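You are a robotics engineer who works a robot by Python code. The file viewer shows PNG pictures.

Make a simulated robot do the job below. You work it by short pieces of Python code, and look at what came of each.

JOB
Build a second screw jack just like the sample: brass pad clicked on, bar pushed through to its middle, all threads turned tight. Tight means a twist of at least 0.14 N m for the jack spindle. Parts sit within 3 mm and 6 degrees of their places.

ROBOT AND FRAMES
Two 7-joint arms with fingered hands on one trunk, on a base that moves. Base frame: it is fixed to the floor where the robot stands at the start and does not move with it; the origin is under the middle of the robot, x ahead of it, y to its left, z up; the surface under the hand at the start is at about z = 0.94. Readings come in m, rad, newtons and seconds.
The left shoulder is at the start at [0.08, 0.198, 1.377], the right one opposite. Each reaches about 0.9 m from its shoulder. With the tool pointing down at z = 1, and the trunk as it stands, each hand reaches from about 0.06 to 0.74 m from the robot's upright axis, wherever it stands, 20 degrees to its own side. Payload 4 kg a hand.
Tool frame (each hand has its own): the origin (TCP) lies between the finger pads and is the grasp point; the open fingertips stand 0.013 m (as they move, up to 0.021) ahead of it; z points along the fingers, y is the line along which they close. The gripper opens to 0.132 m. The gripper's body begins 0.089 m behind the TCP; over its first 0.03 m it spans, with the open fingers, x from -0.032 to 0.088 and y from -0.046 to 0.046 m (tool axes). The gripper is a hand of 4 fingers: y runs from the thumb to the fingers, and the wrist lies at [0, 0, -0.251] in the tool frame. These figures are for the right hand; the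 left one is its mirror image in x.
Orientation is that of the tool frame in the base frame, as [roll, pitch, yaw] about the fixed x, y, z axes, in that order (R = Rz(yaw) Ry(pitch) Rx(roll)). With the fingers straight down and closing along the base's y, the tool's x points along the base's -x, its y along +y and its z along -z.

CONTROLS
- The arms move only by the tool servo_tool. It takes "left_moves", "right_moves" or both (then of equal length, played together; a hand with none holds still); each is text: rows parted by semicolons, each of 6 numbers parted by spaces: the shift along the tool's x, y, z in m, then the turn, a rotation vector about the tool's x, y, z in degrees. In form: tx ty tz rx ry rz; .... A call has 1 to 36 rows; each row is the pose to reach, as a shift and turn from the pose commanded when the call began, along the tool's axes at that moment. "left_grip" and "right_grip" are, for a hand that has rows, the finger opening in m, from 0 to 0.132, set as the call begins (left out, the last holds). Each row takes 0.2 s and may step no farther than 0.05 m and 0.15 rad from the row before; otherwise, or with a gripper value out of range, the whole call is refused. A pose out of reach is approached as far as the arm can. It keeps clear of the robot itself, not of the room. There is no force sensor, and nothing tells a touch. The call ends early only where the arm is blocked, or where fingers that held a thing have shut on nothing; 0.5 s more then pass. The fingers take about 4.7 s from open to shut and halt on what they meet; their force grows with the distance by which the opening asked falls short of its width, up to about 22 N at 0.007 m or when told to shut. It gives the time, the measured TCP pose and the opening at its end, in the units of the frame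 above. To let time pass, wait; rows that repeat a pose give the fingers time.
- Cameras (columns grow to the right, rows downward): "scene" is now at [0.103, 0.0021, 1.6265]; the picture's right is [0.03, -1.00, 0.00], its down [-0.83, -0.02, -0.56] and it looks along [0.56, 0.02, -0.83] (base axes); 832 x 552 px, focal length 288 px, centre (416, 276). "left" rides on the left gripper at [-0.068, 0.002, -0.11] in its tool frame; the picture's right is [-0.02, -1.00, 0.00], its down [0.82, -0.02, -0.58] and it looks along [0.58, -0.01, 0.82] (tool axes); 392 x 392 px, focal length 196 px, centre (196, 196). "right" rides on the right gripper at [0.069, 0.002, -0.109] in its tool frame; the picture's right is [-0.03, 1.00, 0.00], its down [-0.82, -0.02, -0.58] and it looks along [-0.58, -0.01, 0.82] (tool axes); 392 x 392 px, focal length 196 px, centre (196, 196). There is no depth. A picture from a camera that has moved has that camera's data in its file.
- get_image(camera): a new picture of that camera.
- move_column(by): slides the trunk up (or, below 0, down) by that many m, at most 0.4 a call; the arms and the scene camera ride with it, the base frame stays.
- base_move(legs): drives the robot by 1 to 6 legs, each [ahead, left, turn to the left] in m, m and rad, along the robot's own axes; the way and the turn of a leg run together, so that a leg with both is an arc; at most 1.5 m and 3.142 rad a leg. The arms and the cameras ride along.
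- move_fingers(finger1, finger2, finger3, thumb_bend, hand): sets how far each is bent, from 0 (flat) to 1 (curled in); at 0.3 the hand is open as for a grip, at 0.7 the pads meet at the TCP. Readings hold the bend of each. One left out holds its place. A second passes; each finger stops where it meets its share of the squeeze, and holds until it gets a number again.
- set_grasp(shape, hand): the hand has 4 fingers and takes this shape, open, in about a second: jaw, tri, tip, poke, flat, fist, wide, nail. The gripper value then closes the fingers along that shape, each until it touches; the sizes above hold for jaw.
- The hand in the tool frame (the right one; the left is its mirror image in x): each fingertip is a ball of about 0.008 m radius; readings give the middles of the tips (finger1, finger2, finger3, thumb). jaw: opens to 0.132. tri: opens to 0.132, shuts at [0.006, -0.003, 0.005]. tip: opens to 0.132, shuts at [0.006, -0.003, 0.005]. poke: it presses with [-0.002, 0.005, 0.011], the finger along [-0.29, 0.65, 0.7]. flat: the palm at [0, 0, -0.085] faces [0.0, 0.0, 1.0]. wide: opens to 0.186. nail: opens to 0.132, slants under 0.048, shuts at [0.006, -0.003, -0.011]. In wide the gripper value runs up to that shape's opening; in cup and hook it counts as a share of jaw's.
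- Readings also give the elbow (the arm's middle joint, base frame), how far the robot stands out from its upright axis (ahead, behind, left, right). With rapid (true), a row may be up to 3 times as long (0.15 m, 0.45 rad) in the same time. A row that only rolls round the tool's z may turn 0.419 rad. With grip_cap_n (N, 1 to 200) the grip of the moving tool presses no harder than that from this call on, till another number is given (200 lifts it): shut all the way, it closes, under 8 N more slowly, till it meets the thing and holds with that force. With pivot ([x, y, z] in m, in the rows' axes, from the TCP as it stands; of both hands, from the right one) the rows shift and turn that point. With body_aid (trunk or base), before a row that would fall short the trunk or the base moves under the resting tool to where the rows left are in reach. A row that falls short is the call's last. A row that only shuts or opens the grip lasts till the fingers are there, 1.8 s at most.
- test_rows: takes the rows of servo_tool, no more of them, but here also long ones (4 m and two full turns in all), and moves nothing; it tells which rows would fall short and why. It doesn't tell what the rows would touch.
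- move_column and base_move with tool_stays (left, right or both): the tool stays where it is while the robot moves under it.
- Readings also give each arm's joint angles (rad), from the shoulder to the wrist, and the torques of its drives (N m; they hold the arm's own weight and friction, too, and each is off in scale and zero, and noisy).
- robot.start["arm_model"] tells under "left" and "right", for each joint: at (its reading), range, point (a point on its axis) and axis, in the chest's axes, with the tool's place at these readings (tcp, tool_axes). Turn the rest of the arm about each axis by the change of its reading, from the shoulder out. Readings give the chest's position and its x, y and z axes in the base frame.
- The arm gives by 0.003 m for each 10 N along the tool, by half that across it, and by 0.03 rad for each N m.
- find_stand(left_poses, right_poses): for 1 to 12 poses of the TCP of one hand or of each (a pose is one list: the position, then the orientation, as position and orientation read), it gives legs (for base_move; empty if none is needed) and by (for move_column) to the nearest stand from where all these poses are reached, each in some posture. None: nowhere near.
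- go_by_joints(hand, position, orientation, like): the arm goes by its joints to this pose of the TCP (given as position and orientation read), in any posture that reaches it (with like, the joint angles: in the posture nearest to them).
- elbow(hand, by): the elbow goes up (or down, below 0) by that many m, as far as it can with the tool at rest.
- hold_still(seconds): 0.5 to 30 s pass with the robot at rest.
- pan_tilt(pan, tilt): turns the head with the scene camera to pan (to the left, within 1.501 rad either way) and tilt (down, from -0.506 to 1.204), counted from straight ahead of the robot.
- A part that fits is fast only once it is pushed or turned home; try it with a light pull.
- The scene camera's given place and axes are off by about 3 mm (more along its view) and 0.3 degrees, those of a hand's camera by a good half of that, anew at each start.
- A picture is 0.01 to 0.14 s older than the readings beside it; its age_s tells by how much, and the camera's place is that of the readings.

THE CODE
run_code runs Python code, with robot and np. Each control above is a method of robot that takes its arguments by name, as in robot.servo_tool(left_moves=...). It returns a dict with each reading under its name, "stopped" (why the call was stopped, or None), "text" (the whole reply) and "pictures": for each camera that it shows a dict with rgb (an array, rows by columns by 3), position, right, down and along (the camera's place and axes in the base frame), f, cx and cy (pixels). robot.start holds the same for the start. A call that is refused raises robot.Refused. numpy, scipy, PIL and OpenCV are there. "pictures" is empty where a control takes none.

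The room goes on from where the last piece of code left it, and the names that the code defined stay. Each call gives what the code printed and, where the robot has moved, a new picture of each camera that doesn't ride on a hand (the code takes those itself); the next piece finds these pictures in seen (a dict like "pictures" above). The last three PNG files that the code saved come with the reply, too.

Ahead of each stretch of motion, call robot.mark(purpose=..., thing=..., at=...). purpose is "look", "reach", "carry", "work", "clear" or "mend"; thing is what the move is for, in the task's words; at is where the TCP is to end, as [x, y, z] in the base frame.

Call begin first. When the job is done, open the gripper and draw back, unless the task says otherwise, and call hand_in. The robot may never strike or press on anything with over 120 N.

Request:
begin()

```text
The code runs in /workdir/runs/start0.
t: 0.0
left_position: [0.3503, 0.1682, 0.9864]
left_orientation: [-3.142, 0.0, 3.141]
left_width: 0.132
left_shape: jaw
left_bend: [0.3, 0.3, 0.3, 0.3]
left_fingertips: [[-0.0181, 0.0733, 0.0046], [0.019, 0.0741, 0.0043], [0.0171, -0.0744, 0.0048], [-0.0181, -0.0734, 0.0048]]
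left_joint angles: [-0.108, -1.07, 1.618, 1.361, 0.951, -2.456, 2.63]
left_joint torques: [-1.8, 3.73, 10.88, 6.63, 0.0, 0.12, -0.2]
left_elbow: [0.0499, 0.2016, 1.1721]
right_position: [0.4201, -0.1881, 0.987]
right_orientation: [3.141, -0.001, 3.142]
right_width: 0.132
right_shape: jaw
right_bend: [0.3, 0.3, 0.3, 0.3]
right_fingertips: [[0.0178, 0.0739, 0.0047], [-0.0177, 0.0747, 0.0052], [-0.0179, -0.0745, 0.0053], [0.0181, -0.0742, 0.0054]]
right_joint angles: [-0.03, -0.525, 1.229, 1.356, 1.847, 2.861, 0.305]
right_joint torques: [-0.29, 4.47, 13.22, 6.2, -0.05, 0.0, 0.02]
right_elbow: [0.1296, -0.1963, 1.1281]
trunk travel left (down, up): [-0.786, 0.054]
robot x, y, heading: [0.0019, -0.0004, -0.004]
stands out: [0.475, 0.275, 0.275, 0.275]
chest position: [0.0023, 0.0003, 1.3768]
chest axes: [[1.0, 0.0, -0.001], [0.0, 1.0, 0.0], [0.001, 0.0, 1.0]]
head pan, tilt: [0.03, 0.972]
at 0 s; pictures: scene
```

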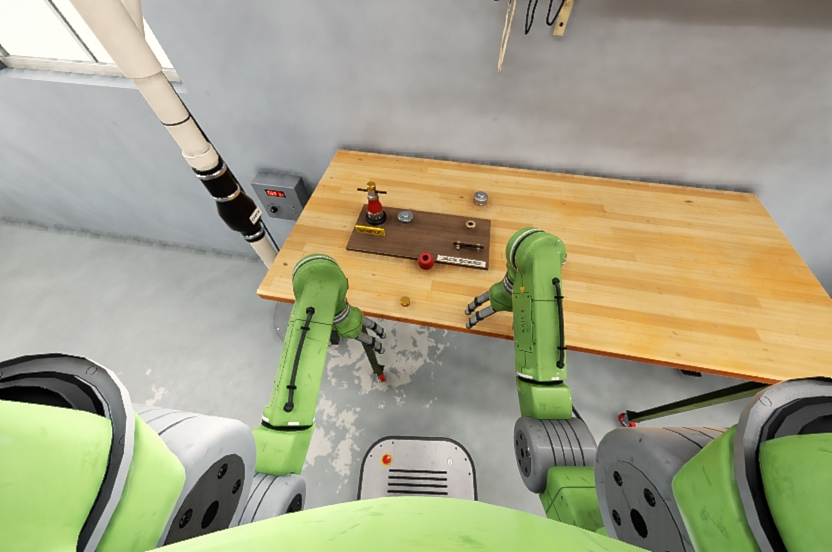

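```python
from PIL import Image
import cv2, json
print(robot.start.keys())
print(robot.start['arm_model'])
s=robot.get_image(camera='scene')
print(s.keys())
p=s['pictures']['scene']
print({k:v for k,v in p.items() if k!='rgb'})
def crop(p,x0,y0,x1,y1,k,name):
    im=Image.fromarray(p['rgb'][y0:y1,x0:x1]).resize(((x1-x0)*k,(y1-y0)*k),Image.BICUBIC); im.save(name)
crop(p,335,165,515,320,6,'a.png')
l=robot.get_image(camera='left')['pictures']['left']; r=robot.get_image(camera='right')['pictures']['right']
Image.fromarray(np.hstack([l['rgb'],r['rgb']])).resize((1568,784),Image.BICUBIC).save('b.png')
```

```text
dict_keys(['stopped', 'text', 't', 'left_position', 'left_orientation', 'left_width', 'left_shape', 'left_bend', 'left_fingertips', 'left_joint angles', 'left_joint torques', 'left_elbow', 'right_position', 'right_orientation', 'right_width', 'right_shape', 'right_bend', 'right_fingertips', 'right_joint angles', 'right_joint torques', 'right_elbow', 'trunk travel left (down, up)', 'robot x, y, heading', 'stands out', 'chest position', 'chest axes', 'head pan, tilt', 'pictures', 'arm_model'])
{'left': {'at': [-0.10873, -1.06989, 1.61705, 1.36101, 0.95051, -2.45638, 2.62986], 'range': [[-1.8675, 1.8675], [-1.15192, 2.16421], [-0.45379, 1.65806], [0.03491, 2.56563], [-2.86234, 2.86234], [-2.86234, 2.86234], [-3.00197, 3.00197]], 'point': [[0.0785, 0.1976, 0.1003], [0.0786, 0.1976, 0.0002], [-0.0678, 0.2135, -0.0806], [0.0498, 0.2007, -0.2051], [0.1532, 0.1894, -0.2067], [0.3478, 0.1682, -0.1378], [0.3479, 0.1682, -0.2078]], 'axis': [[-0.001, 0.0, 1.0], [-0.1085, -0.9941, -0.0001], [-0.1085, -0.9941, -0.0001], [-0.1085, -0.9941, -0.0001], [-0.9377, 0.1024, -0.3319], [-0.7561, -0.4239, 0.4986], [-0.0017, -0.0007, 1.0]], 'slides': [False, False, False, False, False, False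, False], 'tcp': [0.3482, 0.1684, -0.3892], 'tool_axes': [[-1.0, 0.0006, -0.0017], [0.0006, 1.0, 0.0007], [0.0017, 0.0007, -1.0]]}, 'right': {'at': [-0.03002, -0.52482, 1.22819, 1.35699, 1.84708, 2.8599, 0.30613], 'range': [[-1.8675, 1.8675], [-1.15192, 2.16421], [-0.45379, 1.65806], [0.03491, 2.56563], [-2.86234, 2.86234], [-2.86234, 2.86234], [-3.00197, 3.00197]], 'point': [[0.0785, -0.1975, 0.1003], [0.0786, -0.1975, 0.0002], [-0.0054, -0.2, -0.1452], [0.1308, -0.196, -0.2498], [0.2338, -0.1929, -0.2356], [0.4167, -0.1874, -0.1379], [0.4168, -0.1874, -0.2079]], 'axis': [[0.001, 0.0, -1.0], [0.0299, -0.9996, 0.0], [0.0299, -0.9996, 0.0], [0.0299, -0.9996, 0.0], [0.8817, 0.0264, 0.4711], [0.8262, 0.261, -0.4992], [0.0012, 0.0, -1.0]], 'slides': [False, False, False, False, False, False, False], 'tcp': [0.417, -0.1874, -0.3892], 'tool_axes': [[-1.0, 0.0, -0.0012], [0.0, 1.0, 0.0], [0.0012, 0.0, -1.0]]}}
dict_keys(['stopped', 'text', 'taken', 'pictures'])
{'position': array([0.103 , 0.0021, 1.6265]), 'right': array([ 0.0299, -0.9996,  0.    ]), 'down': array([-0.8267, -0.0247, -0.5622]), 'along': array([ 0.5619,  0.0168, -0.827 ]), 'f': 288.4, 'cx': 416.0, 'cy': 276.0, 'age_s': 0.028}
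at 0 s; pictures: a.png, b.png
```

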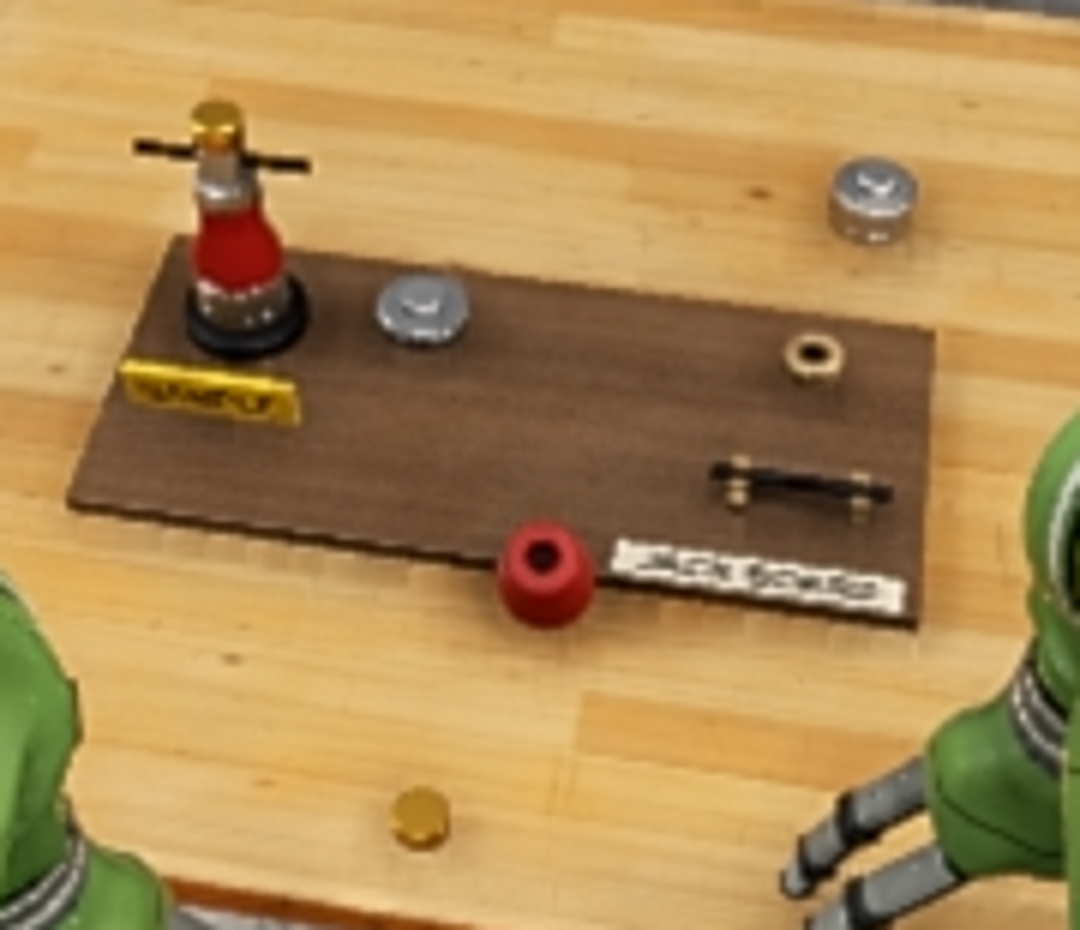

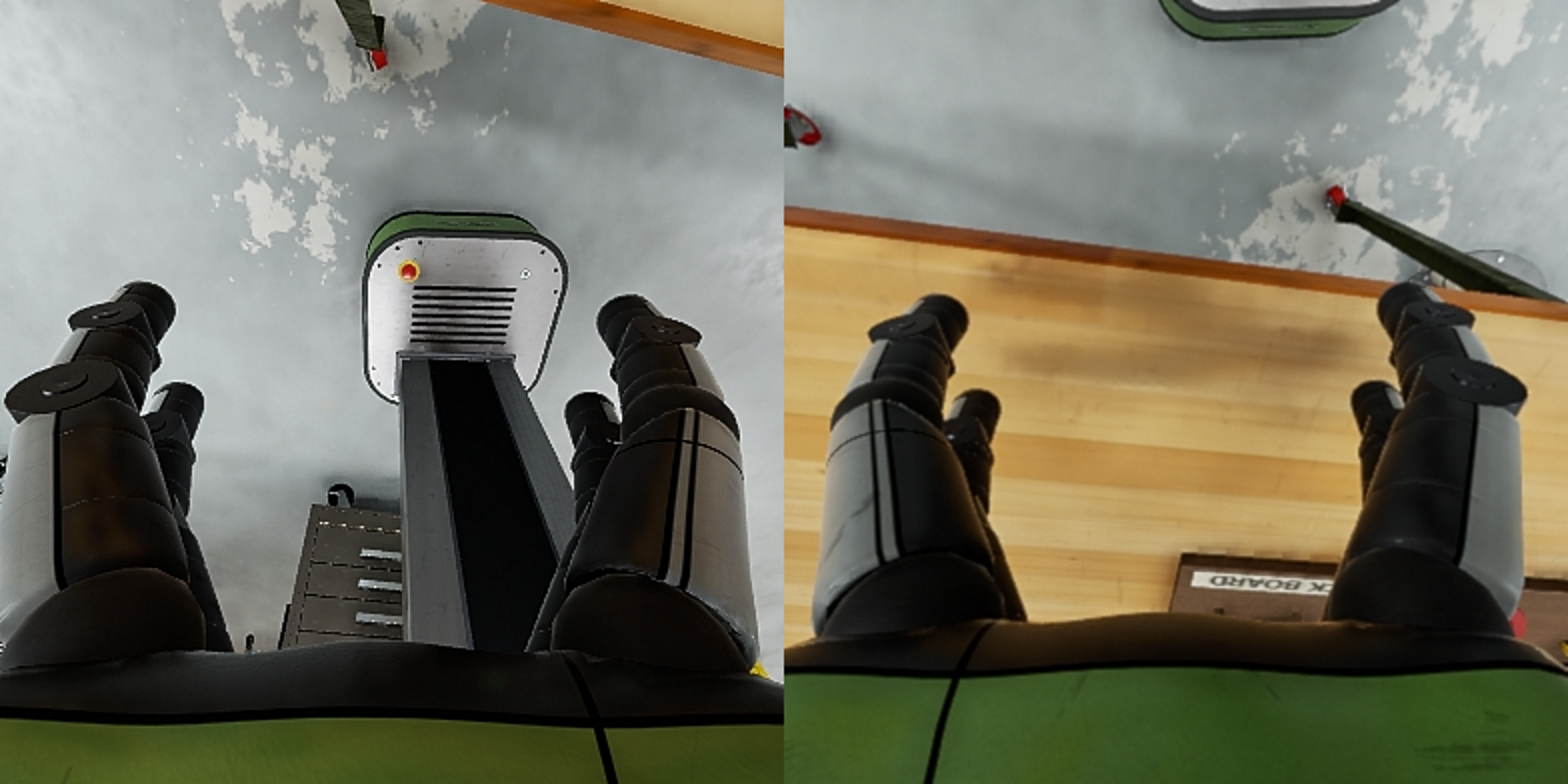

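```python
def ray(p,u,v):
    d=np.array(p['along'])+np.array(p['right'])*(u-p['cx'])/p['f']+np.array(p['down'])*(v-p['cy'])/p['f']
    return np.array(p['position']),d/np.linalg.norm(d)
def onz(p,u,v,z):
    o,d=ray(p,u,v); return o+d*(z-o[2])/d[2]
def proj(p,X):
    d=np.array(X)-np.array(p['position']); z=d@np.array(p['along'])
    return np.array([p['cx']+p['f']*(d@np.array(p['right']))/z, p['cy']+p['f']*(d@np.array(p['down']))/z])
def avg(cam,n=8):
    ps=[robot.get_image(camera=cam)['pictures'][cam] for _ in range(n)]
    q=dict(ps[-1]); q['rgb']=np.mean([x['rgb'].astype(float) for x in ps],0).round().astype(np.uint8)
    q['sd']=np.std([x['rgb'].astype(float) for x in ps],0).mean()
    return q
p0=avg('scene'); print(p0['sd'])
for n,(u,v) in dict(sample=(245,320),disc=(422,315),steel=(873,215),ring=(814,360),barL=(712,470),barR=(892,495),red=(546,590),pad=(420,822),bTL=(178,237),bTR=(935,330),bBR=(917,625),bBL=(68,502)).items():
    print(n,onz(p0,335+u/6,165+v/6,0.94).round(3))
for u,v in [(258,292),(339,150),(755,194),(770,378)]:
    print(onz(p0,u,v,0.94).round(3))
crop(p0,480,190,620,300,8,'a.png')
crop(p0,345,172,425,242,14,'b.png')
crop(p0,410,185,500,275,12,'c.png')
```

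```text
0.6910210662418451
sample [0.798 0.157 0.94 ]
disc [0.804 0.059 0.94 ]
steel [ 0.894 -0.2    0.94 ]
ring [ 0.776 -0.157  0.94 ]
barL [ 0.696 -0.098  0.94 ]
barR [ 0.682 -0.189  0.94 ]
red [ 0.616 -0.012  0.94 ]
pad [0.483 0.043 0.94 ]
bTL [0.863 0.203 0.94 ]
bTR [ 0.801 -0.225  0.94 ]
bBR [ 0.6   -0.193  0.94 ]
bBL [0.665 0.233 0.94 ]
[0.503 0.453 0.94 ]
[1.184 0.35  0.94 ]
[ 0.959 -1.182  0.94 ]
[ 0.308 -0.814  0.94 ]
at 0 s; pictures: a.png, b.png, c.png
```

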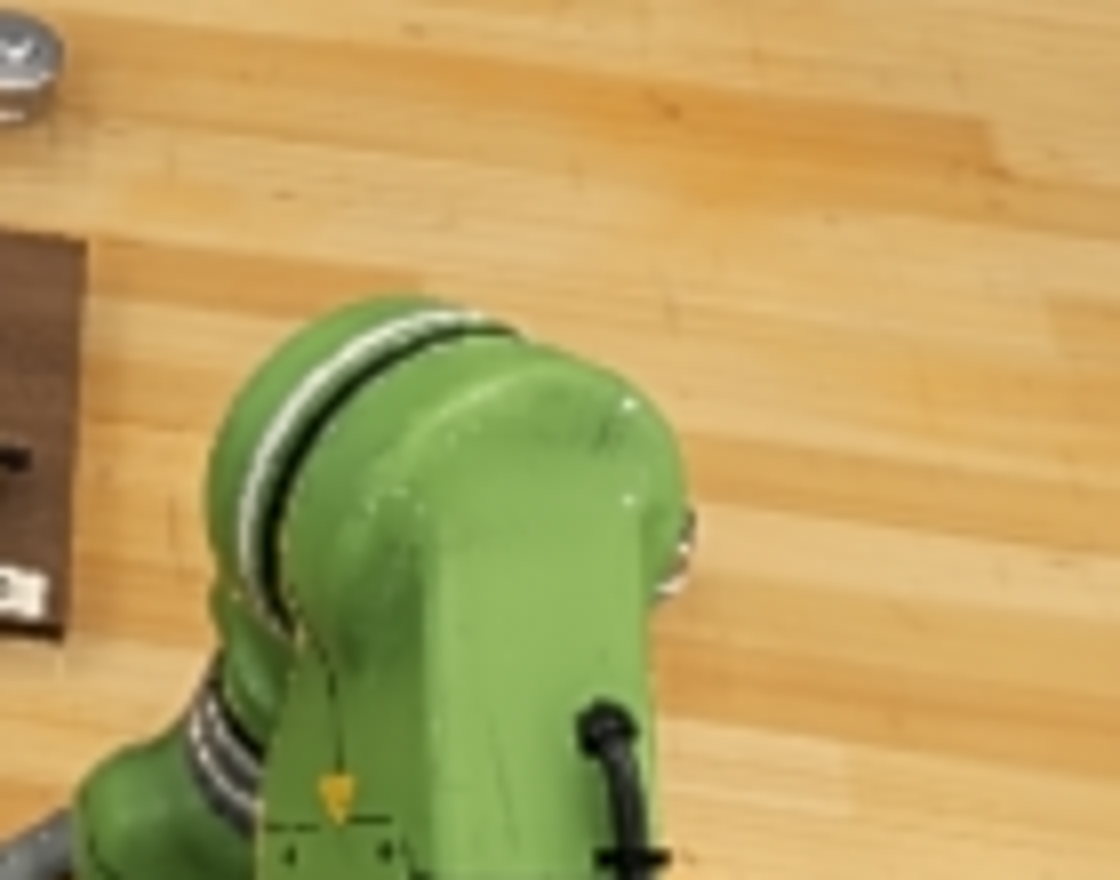

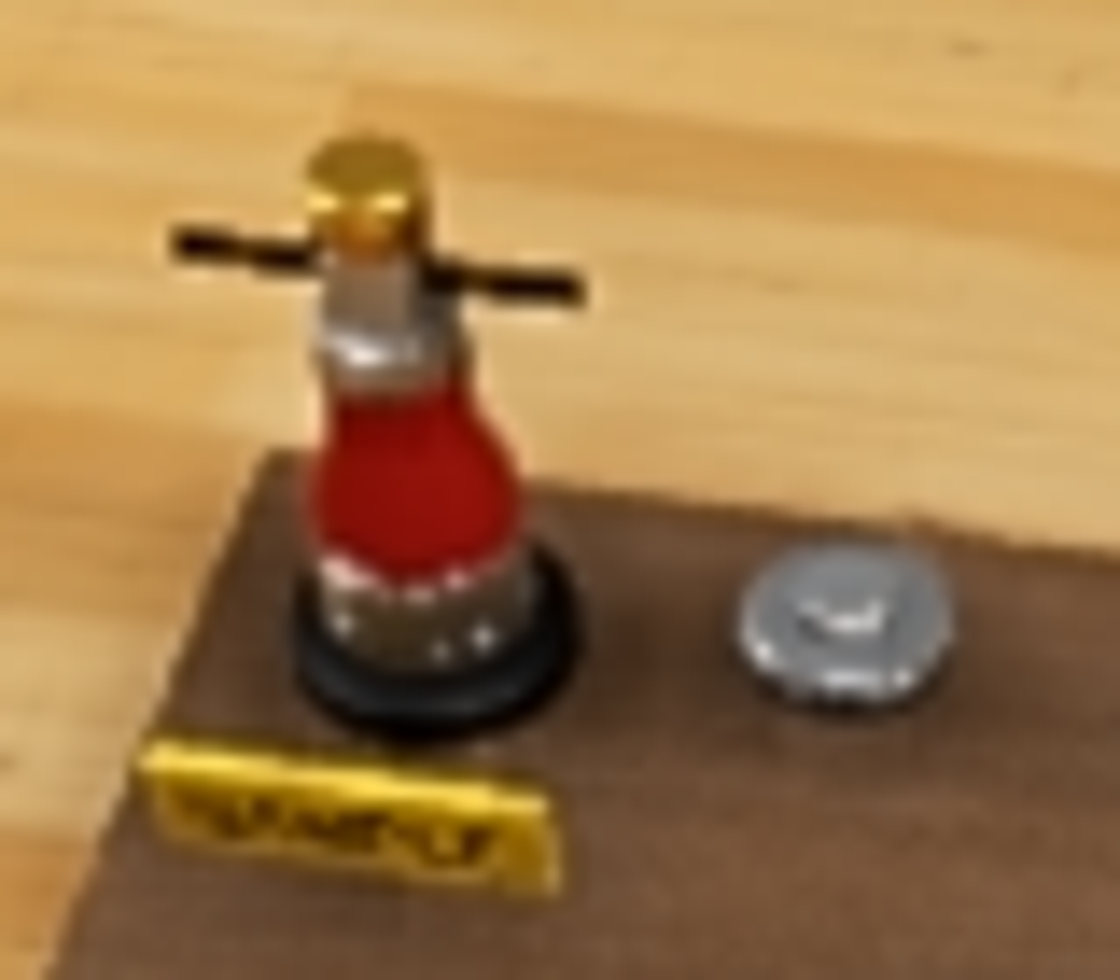

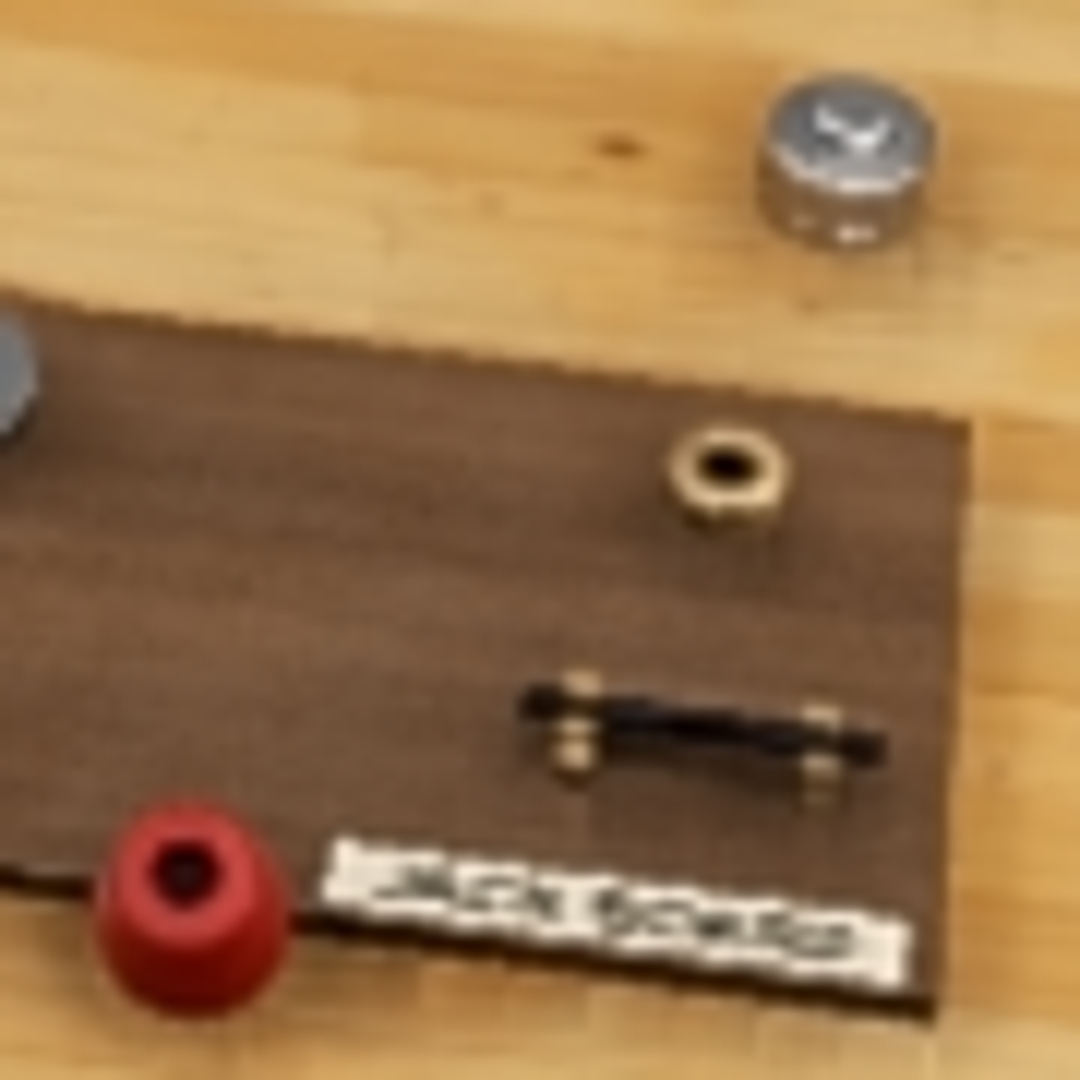

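```python
def tri(obs):
    A=np.zeros((3,3));b=np.zeros(3)
    rs=[ray(*o) for o in obs]
    for o,d in rs:
        M=np.eye(3)-np.outer(d,d);A+=M;b+=M@o
    X=np.linalg.solve(A,b)
    return X,[round(float(np.linalg.norm(np.cross(X-o,d))),4) for o,d in rs]
r0=avg('right'); l0=avg('left')
print({k:v for k,v in r0.items() if k!='rgb'})
print(tri([(p0,335+917/6,165+622/6),(r0,199.5,277.5)]))
crop(r0,180,250,392,350,6,'a.png')
crop(r0,0,230,200,350,6,'b.png')
print(robot.start['text'])
help(robot.servo_tool)
print([m for m in dir(robot) if not m.startswith('_')])
```

```text
{'position': array([ 0.3514, -0.187 ,  1.0953]), 'right': array([ 2.470e-02,  9.997e-01, -3.000e-04]), 'down': array([ 0.8174, -0.02  ,  0.5756]), 'along': array([ 0.5755, -0.0146, -0.8177]), 'f': 195.9, 'cx': 196.0, 'cy': 196.0, 'age_s': 0.038, 'sd': np.float64(4.423771567517977)}
(array([ 0.59995557, -0.1907392 ,  0.94010756]), [0.0028, 0.0028])
t: 0.0
left_position: [0.3503, 0.1682, 0.9864]
left_orientation: [-3.142, 0.0, 3.141]
left_width: 0.132
left_shape: jaw
left_bend: [0.3, 0.3, 0.3, 0.3]
left_fingertips: [[-0.0181, 0.0733, 0.0046], [0.019, 0.0741, 0.0043], [0.0171, -0.0744, 0.0048], [-0.0181, -0.0734, 0.0048]]
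left_joint angles: [-0.108, -1.07, 1.618, 1.361, 0.951, -2.456, 2.63]
left_joint torques: [-1.8, 3.73, 10.88, 6.63, 0.0, 0.12, -0.2]
left_elbow: [0.0499, 0.2016, 1.1721]
right_position: [0.4201, -0.1881, 0.987]
right_orientation: [3.141, -0.001, 3.142]
right_width: 0.132
right_shape: jaw
right_bend: [0.3, 0.3, 0.3, 0.3]
right_fingertips: [[0.0178, 0.0739, 0.0047], [-0.0177, 0.0747, 0.0052], [-0.0179, -0.0745, 0.0053], [0.0181, -0.0742, 0.0054]]
right_joint angles: [-0.03, -0.525, 1.229, 1.356, 1.847, 2.861, 0.305]
right_joint torques: [-0.29, 4.47, 13.22, 6.2, -0.05, 0.0, 0.02]
right_elbow: [0.1296, -0.1963, 1.1281]
trunk travel left (down, up): [-0.786, 0.054]
robot x, y, heading: [0.0019, -0.0004, -0.004]
stands out: [0.475, 0.275, 0.275, 0.275]
chest position: [0.0023, 0.0003, 1.3768]
chest axes: [[1.0, 0.0, -0.001], [0.0, 1.0, 0.0], [0.001, 0.0, 1.0]]
head pan, tilt: [0.03, 0.972]
Help on function call in module __main__:

call(**given)

['Refused', 'start']
at 0 s; pictures: a.png, b.png
```

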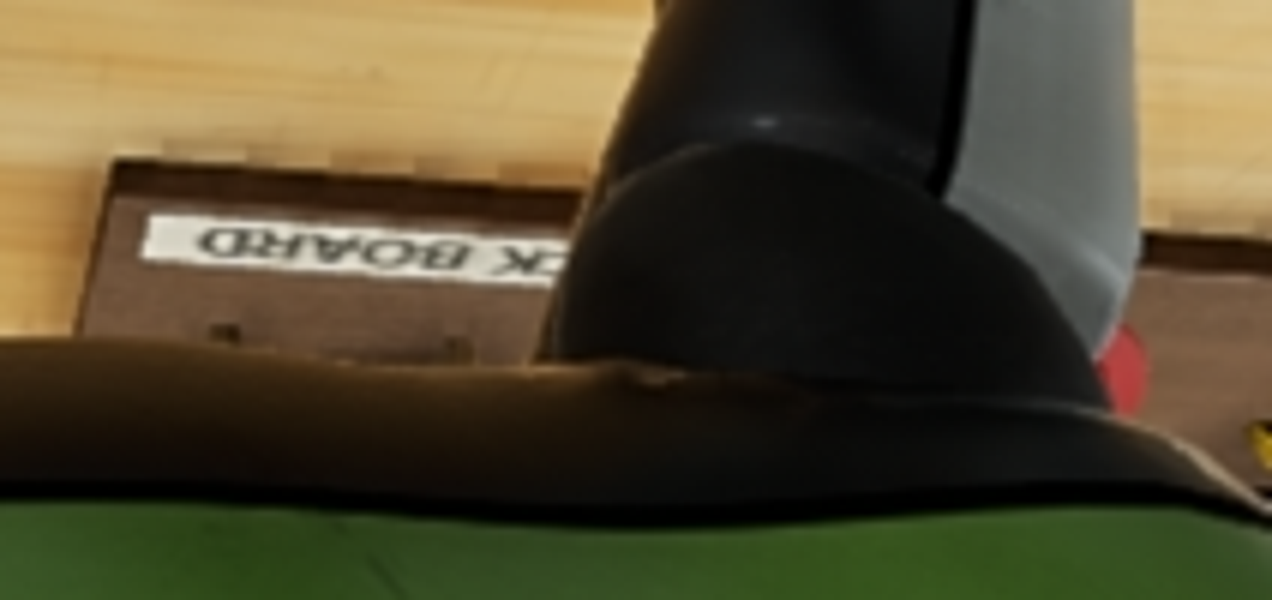

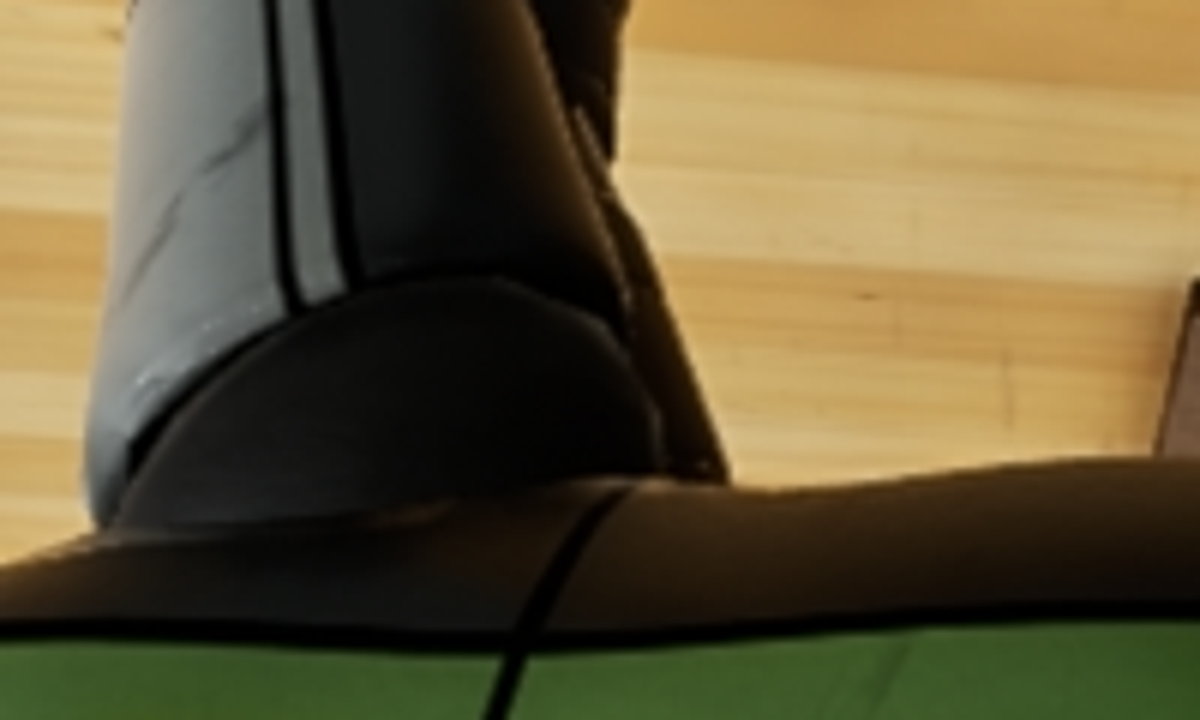

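```python
from scipy.spatial.transform import Rotation as Rot, Slerp
from scipy.optimize import least_squares
AM=robot.start['arm_model']
def fk(h,q,pts=False):
    m=AM[h]; R=np.eye(3); t=np.zeros(3); P=[];AX=[]
    for i in range(7):
        a=np.array(m['axis'][i]);a/=np.linalg.norm(a); p=np.array(m['point'][i])
        P.append(R@p+t);AX.append(R@a)
        Ri=Rot.from_rotvec(a*(q[i]-m['at'][i])).as_matrix()
        t=R@(p-Ri@p)+t; R=R@Ri
    pos=R@np.array(m['tcp'])+t; Rt=R@np.array(m['tool_axes']).T
    return (pos,Rt,np.array(P),np.array(AX)) if pts else (pos,Rt)
def ik(h,pos,R,q0,w=0.003):
    rg=np.array(AM[h]['range']); q0=np.clip(q0,rg[:,0]+1e-4,rg[:,1]-1e-4)
    def f(q):
        p,Rt=fk(h,q); return np.r_[p-pos,0.3*Rot.from_matrix(Rt@R.T).as_rotvec(),w*(q-q0)]
    s=least_squares(f,q0,bounds=(rg[:,0],rg[:,1]),max_nfev=60)
    return s.x,np.linalg.norm(s.fun[:6])
def Rd(yaw):  # tool down; yaw 0 = start orientation
    return Rot.from_euler('z',yaw,degrees=True).as_matrix()@np.diag([-1.,1,-1])
q0=np.array(robot.start['right_joint angles'])
for z in [0.96,1.0,1.05,1.1,1.15,1.2,1.25]:
    out=[]
    for x in [0.25,0.3,0.35,0.4,0.45,0.5,0.55,0.6,0.65,0.7]:
        best=min([ik('right',np.array([x,-0.1975,z-1.3768]),Rd(0),np.array(qq),0.0005) for qq in (q0,[0,1.2,0.5,0.5,1.8,2,0.3])],key=lambda a:a[1])
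        out.append('%5.3f'%best[1])
    print(z,' '.join(out))
```

```text
0.96 0.000 0.000 0.000 0.000 0.000 0.000 0.000 0.000 0.000 0.000
1.0 0.000 0.000 0.000 0.000 0.000 0.000 0.000 0.000 0.000 0.000
1.05 0.036 0.021 0.010 0.008 0.000 0.000 0.000 0.000 0.000 0.000
1.1 0.072 0.056 0.044 0.045 0.034 0.008 0.000 0.000 0.000 0.000
1.15 0.107 0.090 0.078 0.081 0.070 0.040 0.000 0.000 0.000 0.000
1.2 0.142 0.124 0.113 0.116 0.105 0.061 0.015 0.000 0.000 0.000
1.25 0.176 0.157 0.148 0.150 0.126 0.080 0.041 0.022 0.000 0.000
at 0 s; pictures: none, as the robot has not moved
```

```python
last=dict(robot.start)
def pose(h,s=None):
    s=s or last
    return np.array(s[h+'_position'],float),Rot.from_euler('xyz',s[h+'_orientation']).as_matrix()
def upd(s,show=True,hs=('left','right')):
    global last
    last={**last,**{k:v for k,v in s.items() if k!='pictures'}}
    if show:
        print('t',last['t'],'stopped',s['stopped'],'chest',last['chest position'])
        for h in hs:
            print(h,last[h+'_position'],last[h+'_orientation'],'w',last[h+'_width'],'q',last[h+'_joint angles'],'tau',last[h+'_joint torques'])
    return s
def rows_from(p0,R0,poses):
    out=[]
    for p,R in poses:
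        d=R0.T@(np.array(p)-p0); rv=Rot.from_matrix(R0.T@R).as_rotvec(degrees=True)
        out.append(' '.join('%.5f'%v for v in d)+' '+' '.join('%.3f'%v for v in rv))
    return '; '.join(out)
def plan(p0,R0,wps,v=0.035,w=0.13,n=None,smooth=True):
    # wps: list of (pos,R); returns eased list of poses
    P=[np.array(p0)]+[np.array(a[0],float) for a in wps]; Rs=[R0]+[a[1] for a in wps]
    c=[0]
    for i in range(1,len(P)):
        c.append(c[-1]+max(np.linalg.norm(P[i]-P[i-1])/v,Rot.from_matrix(Rs[i-1].T@Rs[i]).magnitude()/w,1e-6))
    c=np.array(c); N=n or int(np.ceil(c[-1]+(1 if c[-1]>1.5 else 0)))
    N=max(N,1)
    st=np.ones(N)
    if N>2: st[0]=st[-1]=0.5
    s=np.cumsum(st)/st.sum()*c[-1]; s[-1]=c[-1]; s=np.clip(s,0,c[-1])
    sl=Slerp(c,Rot.from_matrix(np.array(Rs))); P=np.array(P)
    pp=np.array([[np.interp(x,c,P[:,k]) for k in range(3)] for x in s])
    if smooth and len(wps)>1 and N>3:
        e=np.vstack([P[0],pp]); pp[:-1]=0.25*e[:-2]+0.5*e[1:-1]+0.25*e[2:]
    return [(pp[i],sl(s[i]).as_matrix()) for i in range(N)]
def go(h,wps,grip=None,v=0.035,w=0.13,n=None,test=False,**kw):
    p,R=pose(h); txt=rows_from(p,R,plan(p,R,wps,v,w,n))
    a={h+'_moves':txt}
    if test:
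        r=robot.test_rows(**a); print(r['text']); return r
    if grip is not None: a[h+'_grip']=grip
    return upd(robot.servo_tool(**a,**kw),hs=(h,))
go('right',[([0.52,-0.30,1.04],Rd(-4)),([0.53,-0.40,1.08],Rd(-8))],test=True)
```

```text
every row is in reach
right fingertips at the last pose, as now bent (base frame): [[0.52, -0.324, 1.075], [0.556, -0.329, 1.075], [0.535, -0.475, 1.075], [0.5, -0.47, 1.075]]
at 0 s; pictures: scene
```

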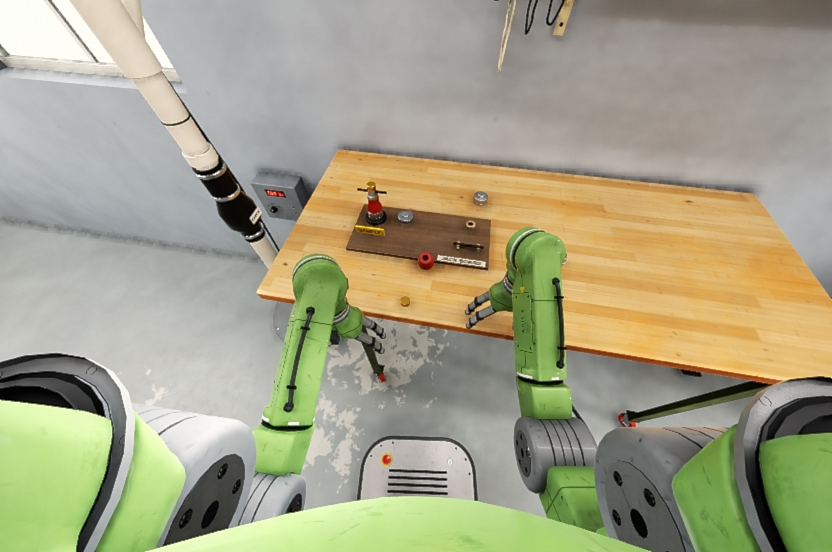

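```python
robot.mark(purpose='look',thing='jack parts hidden behind the right arm',at=[0.53,-0.40,1.08])
s=go('right',[([0.52,-0.30,1.04],Rd(-4)),([0.53,-0.40,1.08],Rd(-8))])
r1=avg('right'); p1=avg('scene')
crop(r1,0,0,392,392,3,'a.png')
crop(p1,440,170,640,330,6,'b.png')
```

```text
t 3.0 stopped None chest [0.0032, -0.0014, 1.3764]
right [0.5292, -0.3986, 1.0813] [3.142, 0.004, 3.001] w 0.132 q [0.421, 0.192, 1.22, 0.651, 1.859, 2.85, 0.007] tau [-0.28, 10.69, 14.46, 5.94, -0.09, 0.04, -0.05]
at 3 s; pictures: scene, a.png, b.png
```

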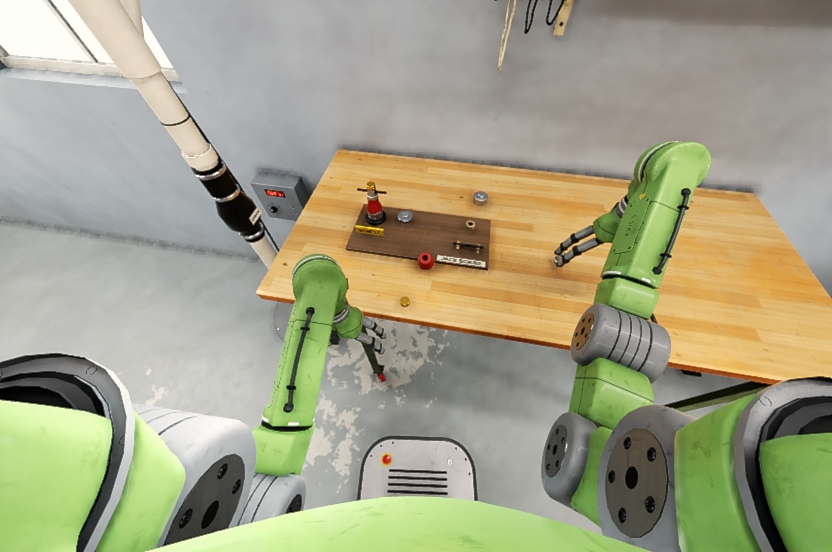

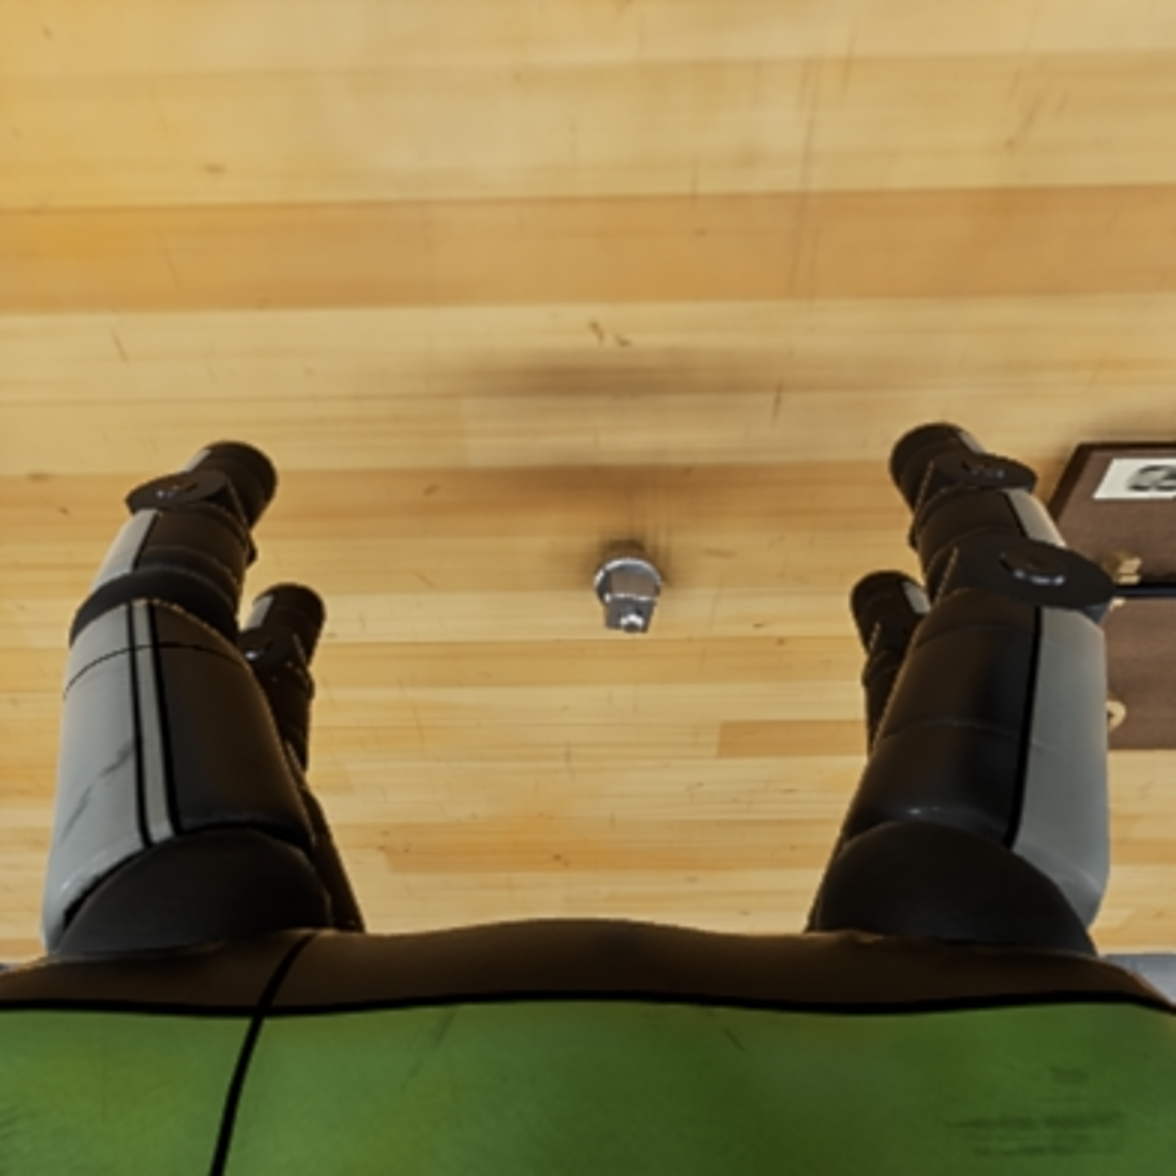

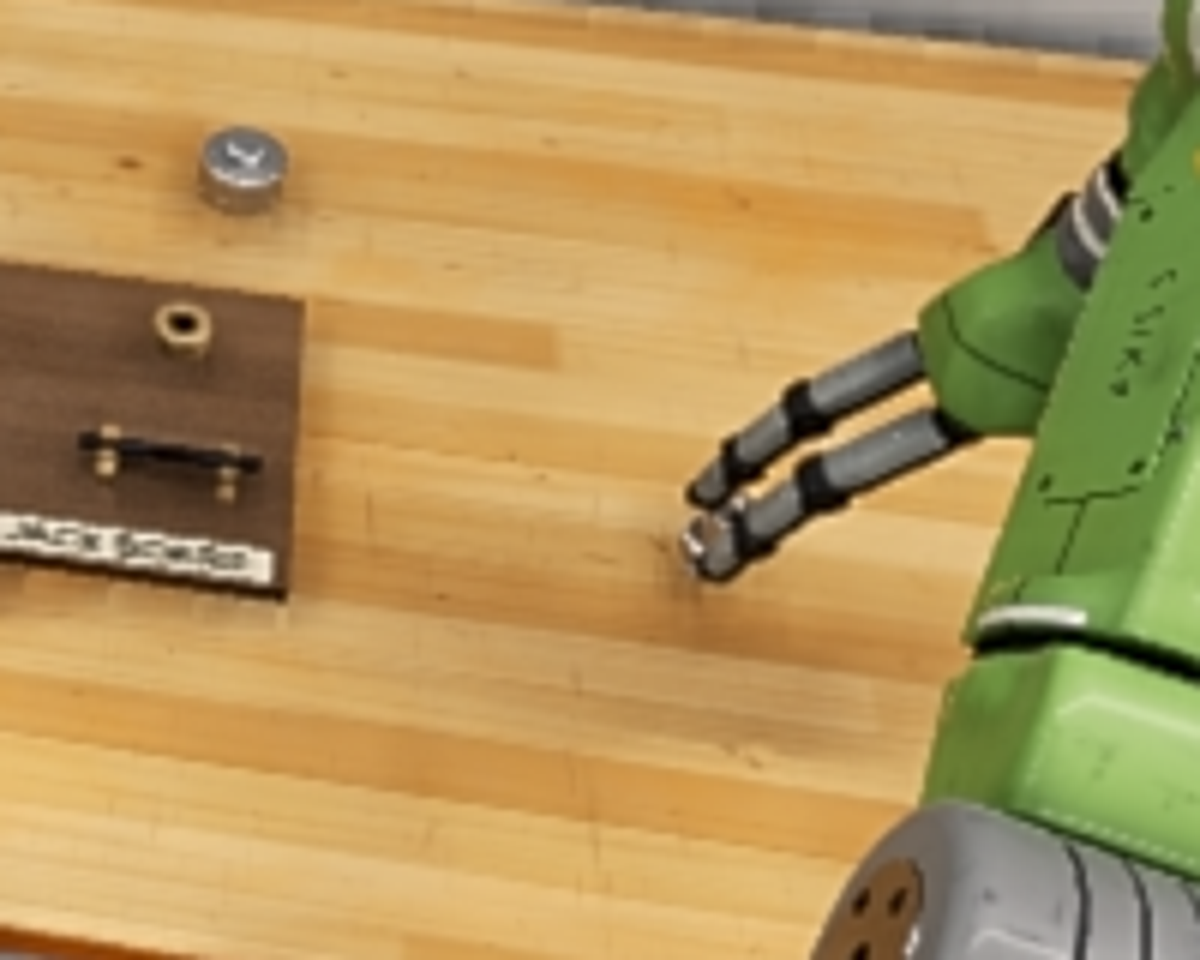

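```python
r1=avg('right',24)
crop(r1,184,168,234,218,20,'a.png')
print(onz(r1,208.5,186,0.94))
# sample heights
def height_on_axis(p,u,v,xy):
    o,d=ray(p,u,v); t=((np.array(xy)-o[:2])@d[:2])/(d[:2]@d[:2]); X=o+d*t
    return X[2].round(4),(X[:2]-xy).round(4)
f=lambda a,b:(345+a/14,172+b/14)
c=onz(p0,*f(435,625),0.96); print(c)
for n,ab in dict(padtop=(363,175),bar=(378,265),collar=(392,335),redbase=(417,515)).items():
    print(n,height_on_axis(p0,*f(*ab),c[:2]))
def wid(p,X,dpx): return dpx*((np.array(X)-p['position'])@p['along'])/p['f']
print('black',wid(p0,c,290/14),'steel',wid(p0,c+[0,0,.03],215/14),'pad',wid(p0,c+[0,0,.13],118/14),'bar',wid(p0,c+[0,0,.11],418/14))
d=onz(p0,*f(845,612),0.96); print(d,wid(p0,d,215/14))
```

```text
[ 0.62319392 -0.39592618  0.94      ]
[0.7850709  0.15228406 0.96      ]
padtop (np.float64(1.0867), array([-0.0001,  0.0003]))
bar (np.float64(1.0637), array([-0.    ,  0.0001]))
collar (np.float64(1.0449), array([ 0.0001, -0.0005]))
redbase (np.float64(0.9938), array([-0.    ,  0.0002]))
black 0.06729803027523225 steel 0.0485722482914438 pad 0.024241326351805762 bar 0.08758415113657318
[0.79216388 0.05738628 0.96      ] 0.05002070080979514
at 3 s; pictures: a.png
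```

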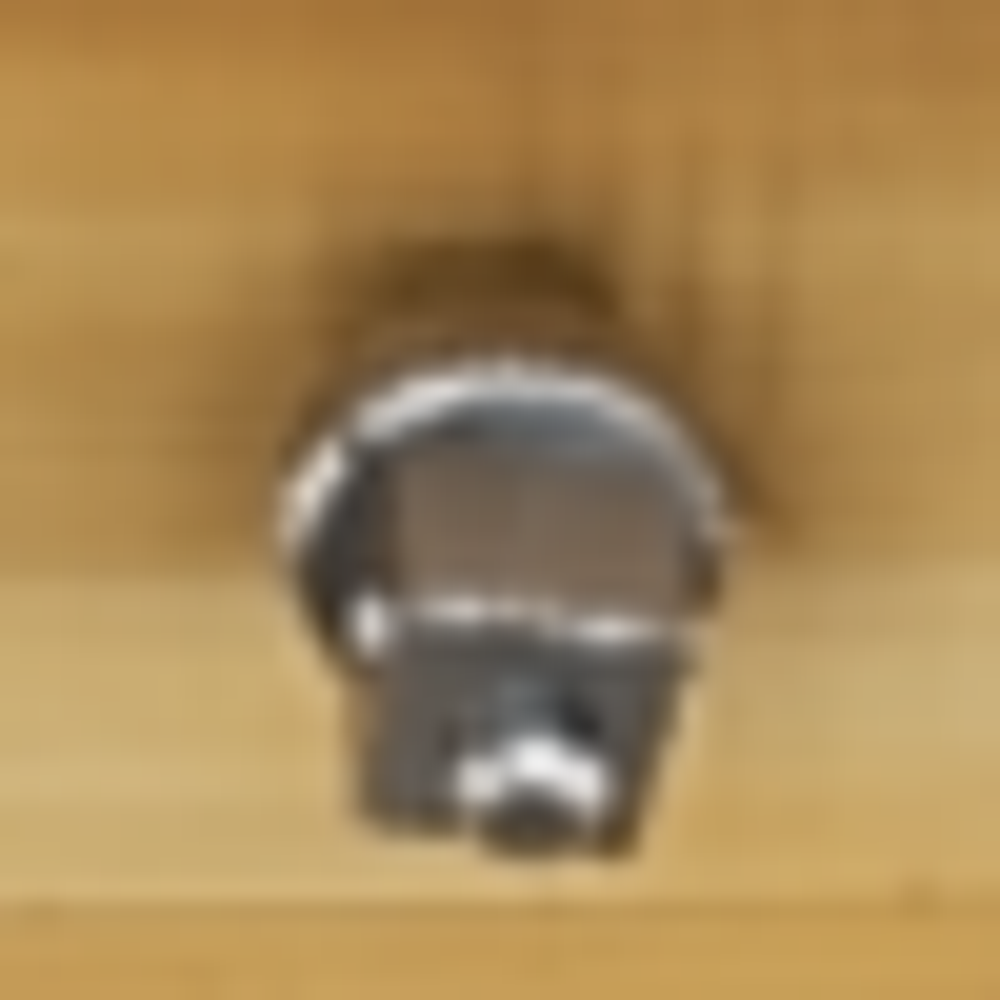

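```python
crop(p1,330,330,500,500,6,'a.png')
print(tri([(p0,381,378),(r0,1335/2-392,195/2),(l0,378/2,58/2)]))
print(tri([(p0,387,459),(l0,409/2,271/2)]))
for u,v in [(358,490),(360,465),(368,447),(385,437),(420,436),(450,439),(470,452),(477,480)]:
    print(onz(p0,u,v,0.28).round(3))
print(proj(p0,[0.52,0.21,0.9]),proj(p0,[0.52,0.21,0.5]))
```

```text
(array([0.51649374, 0.20210844, 0.02636916]), [0.0021, 0.0039, 0.0045])
(array([0.14182709, 0.12327793, 0.2491064 ]), [0.0031, 0.0031])
[0.041 0.218 0.28 ]
[0.119 0.221 0.28 ]
[0.18  0.198 0.28 ]
[0.218 0.132 0.28 ]
[ 0.226 -0.011  0.28 ]
[ 0.218 -0.133  0.28 ]
[ 0.175 -0.211  0.28 ]
[ 0.085 -0.231  0.28 ]
[348.82000906 296.14186043] [367.82355879 345.90365576]
at 3 s; pictures: a.png
```

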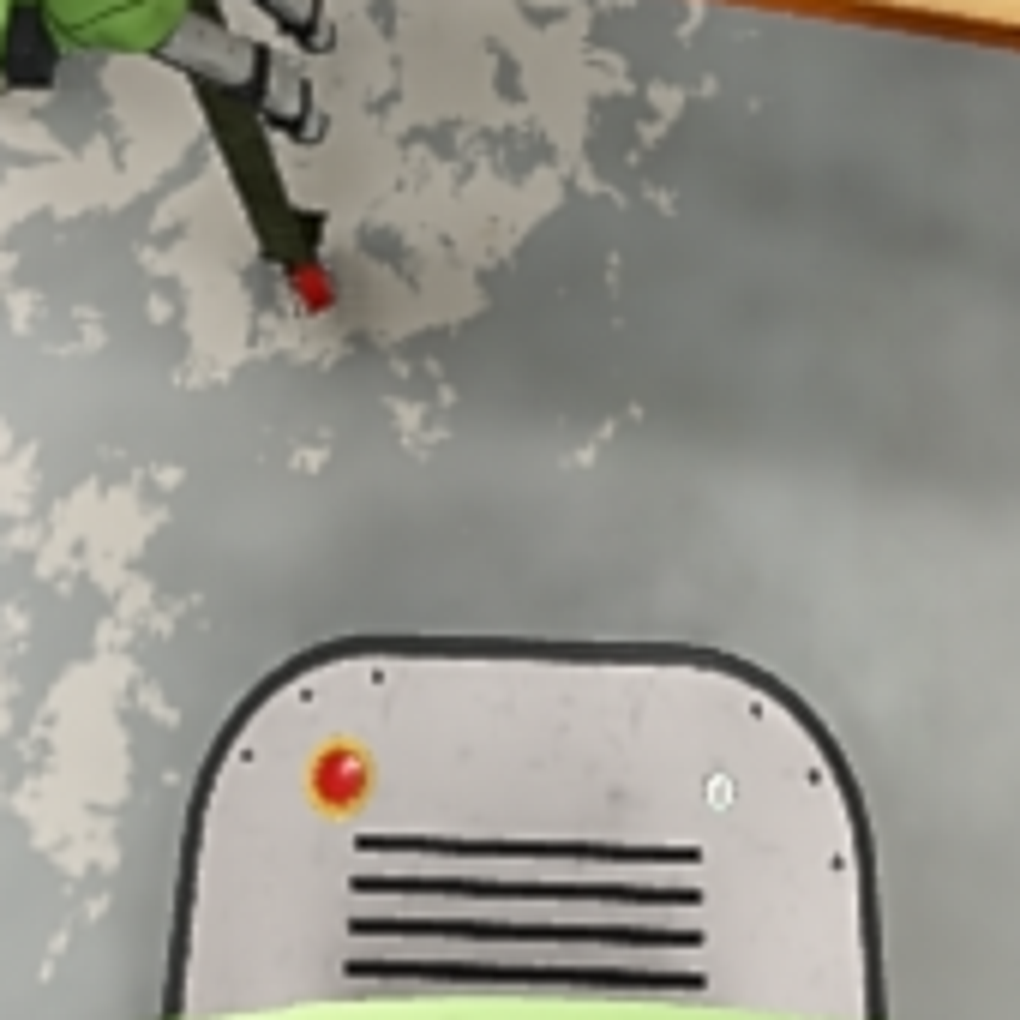

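```python
robot.mark(purpose='reach',thing='jack parts on the board',at=[0.81,-0.37,1.12])
upd(robot.move_column(by=0.04))
upd(robot.base_move(legs=[[0.213,-0.086,0.17]]))
print(last['robot x, y, heading'])
p2=avg('scene'); r2=avg('right'); l2=avg('left')
Image.fromarray(np.hstack([l2['rgb'],r2['rgb']])).resize((1568,784),Image.BICUBIC).save('b.png')
def cropat(p,X,hw,hh,k,name):
    u,v=proj(p,X); H,W=p['rgb'].shape[:2]
    x0=int(np.clip(u-hw,0,W-2*hw)); y0=int(np.clip(v-hh,0,H-2*hh))
    crop(p,x0,y0,x0+2*hw,y0+2*hh,k,name); print(name,'origin',x0,y0,'k',k)
    return lambda a,b:(p,x0+a/k,y0+b/k)
fa=cropat(p2,[0.75,0,0.97],110,80,6,'a.png')
```

```text
t 4.2 stopped None chest [0.0033, -0.0, 1.415]
left [0.3521, 0.1678, 1.0267] [3.14, -0.002, 3.141] w 0.132 q [-0.108, -1.075, 1.627, 1.358, 0.953, -2.459, 2.632] tau [-1.68, 3.06, 10.9, 6.89, 0.05, -0.04, -0.14]
right [0.5298, -0.3975, 1.1193] [3.14, 0.002, 3.001] w 0.132 q [0.421, 0.19, 1.225, 0.644, 1.861, 2.848, 0.01] tau [-0.25, 10.79, 14.83, 5.71, -0.17, 0.1, -0.04]
t 6.6 stopped None chest [0.2302, -0.0676, 1.4156]
left [0.5422, 0.1615, 1.0267] [3.141, -0.003, -2.963] w 0.132 q [-0.108, -1.077, 1.627, 1.358, 0.953, -2.459, 2.632] tau [-2.04, 3.19, 10.69, 6.96, -0.04, 0.13, -0.17]
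right [0.8188, -0.3638, 1.1178] [3.138, 0.0, -3.103] w 0.132 q [0.421, 0.192, 1.225, 0.642, 1.861, 2.848, 0.009] tau [0.11, 10.9, 14.82, 6.01, -0.14, 0.03, -0.05]
[0.2274, -0.0663, 0.181]
a.png origin 321 210 k 6
at 7 s; pictures: scene, b.png, a.png
```

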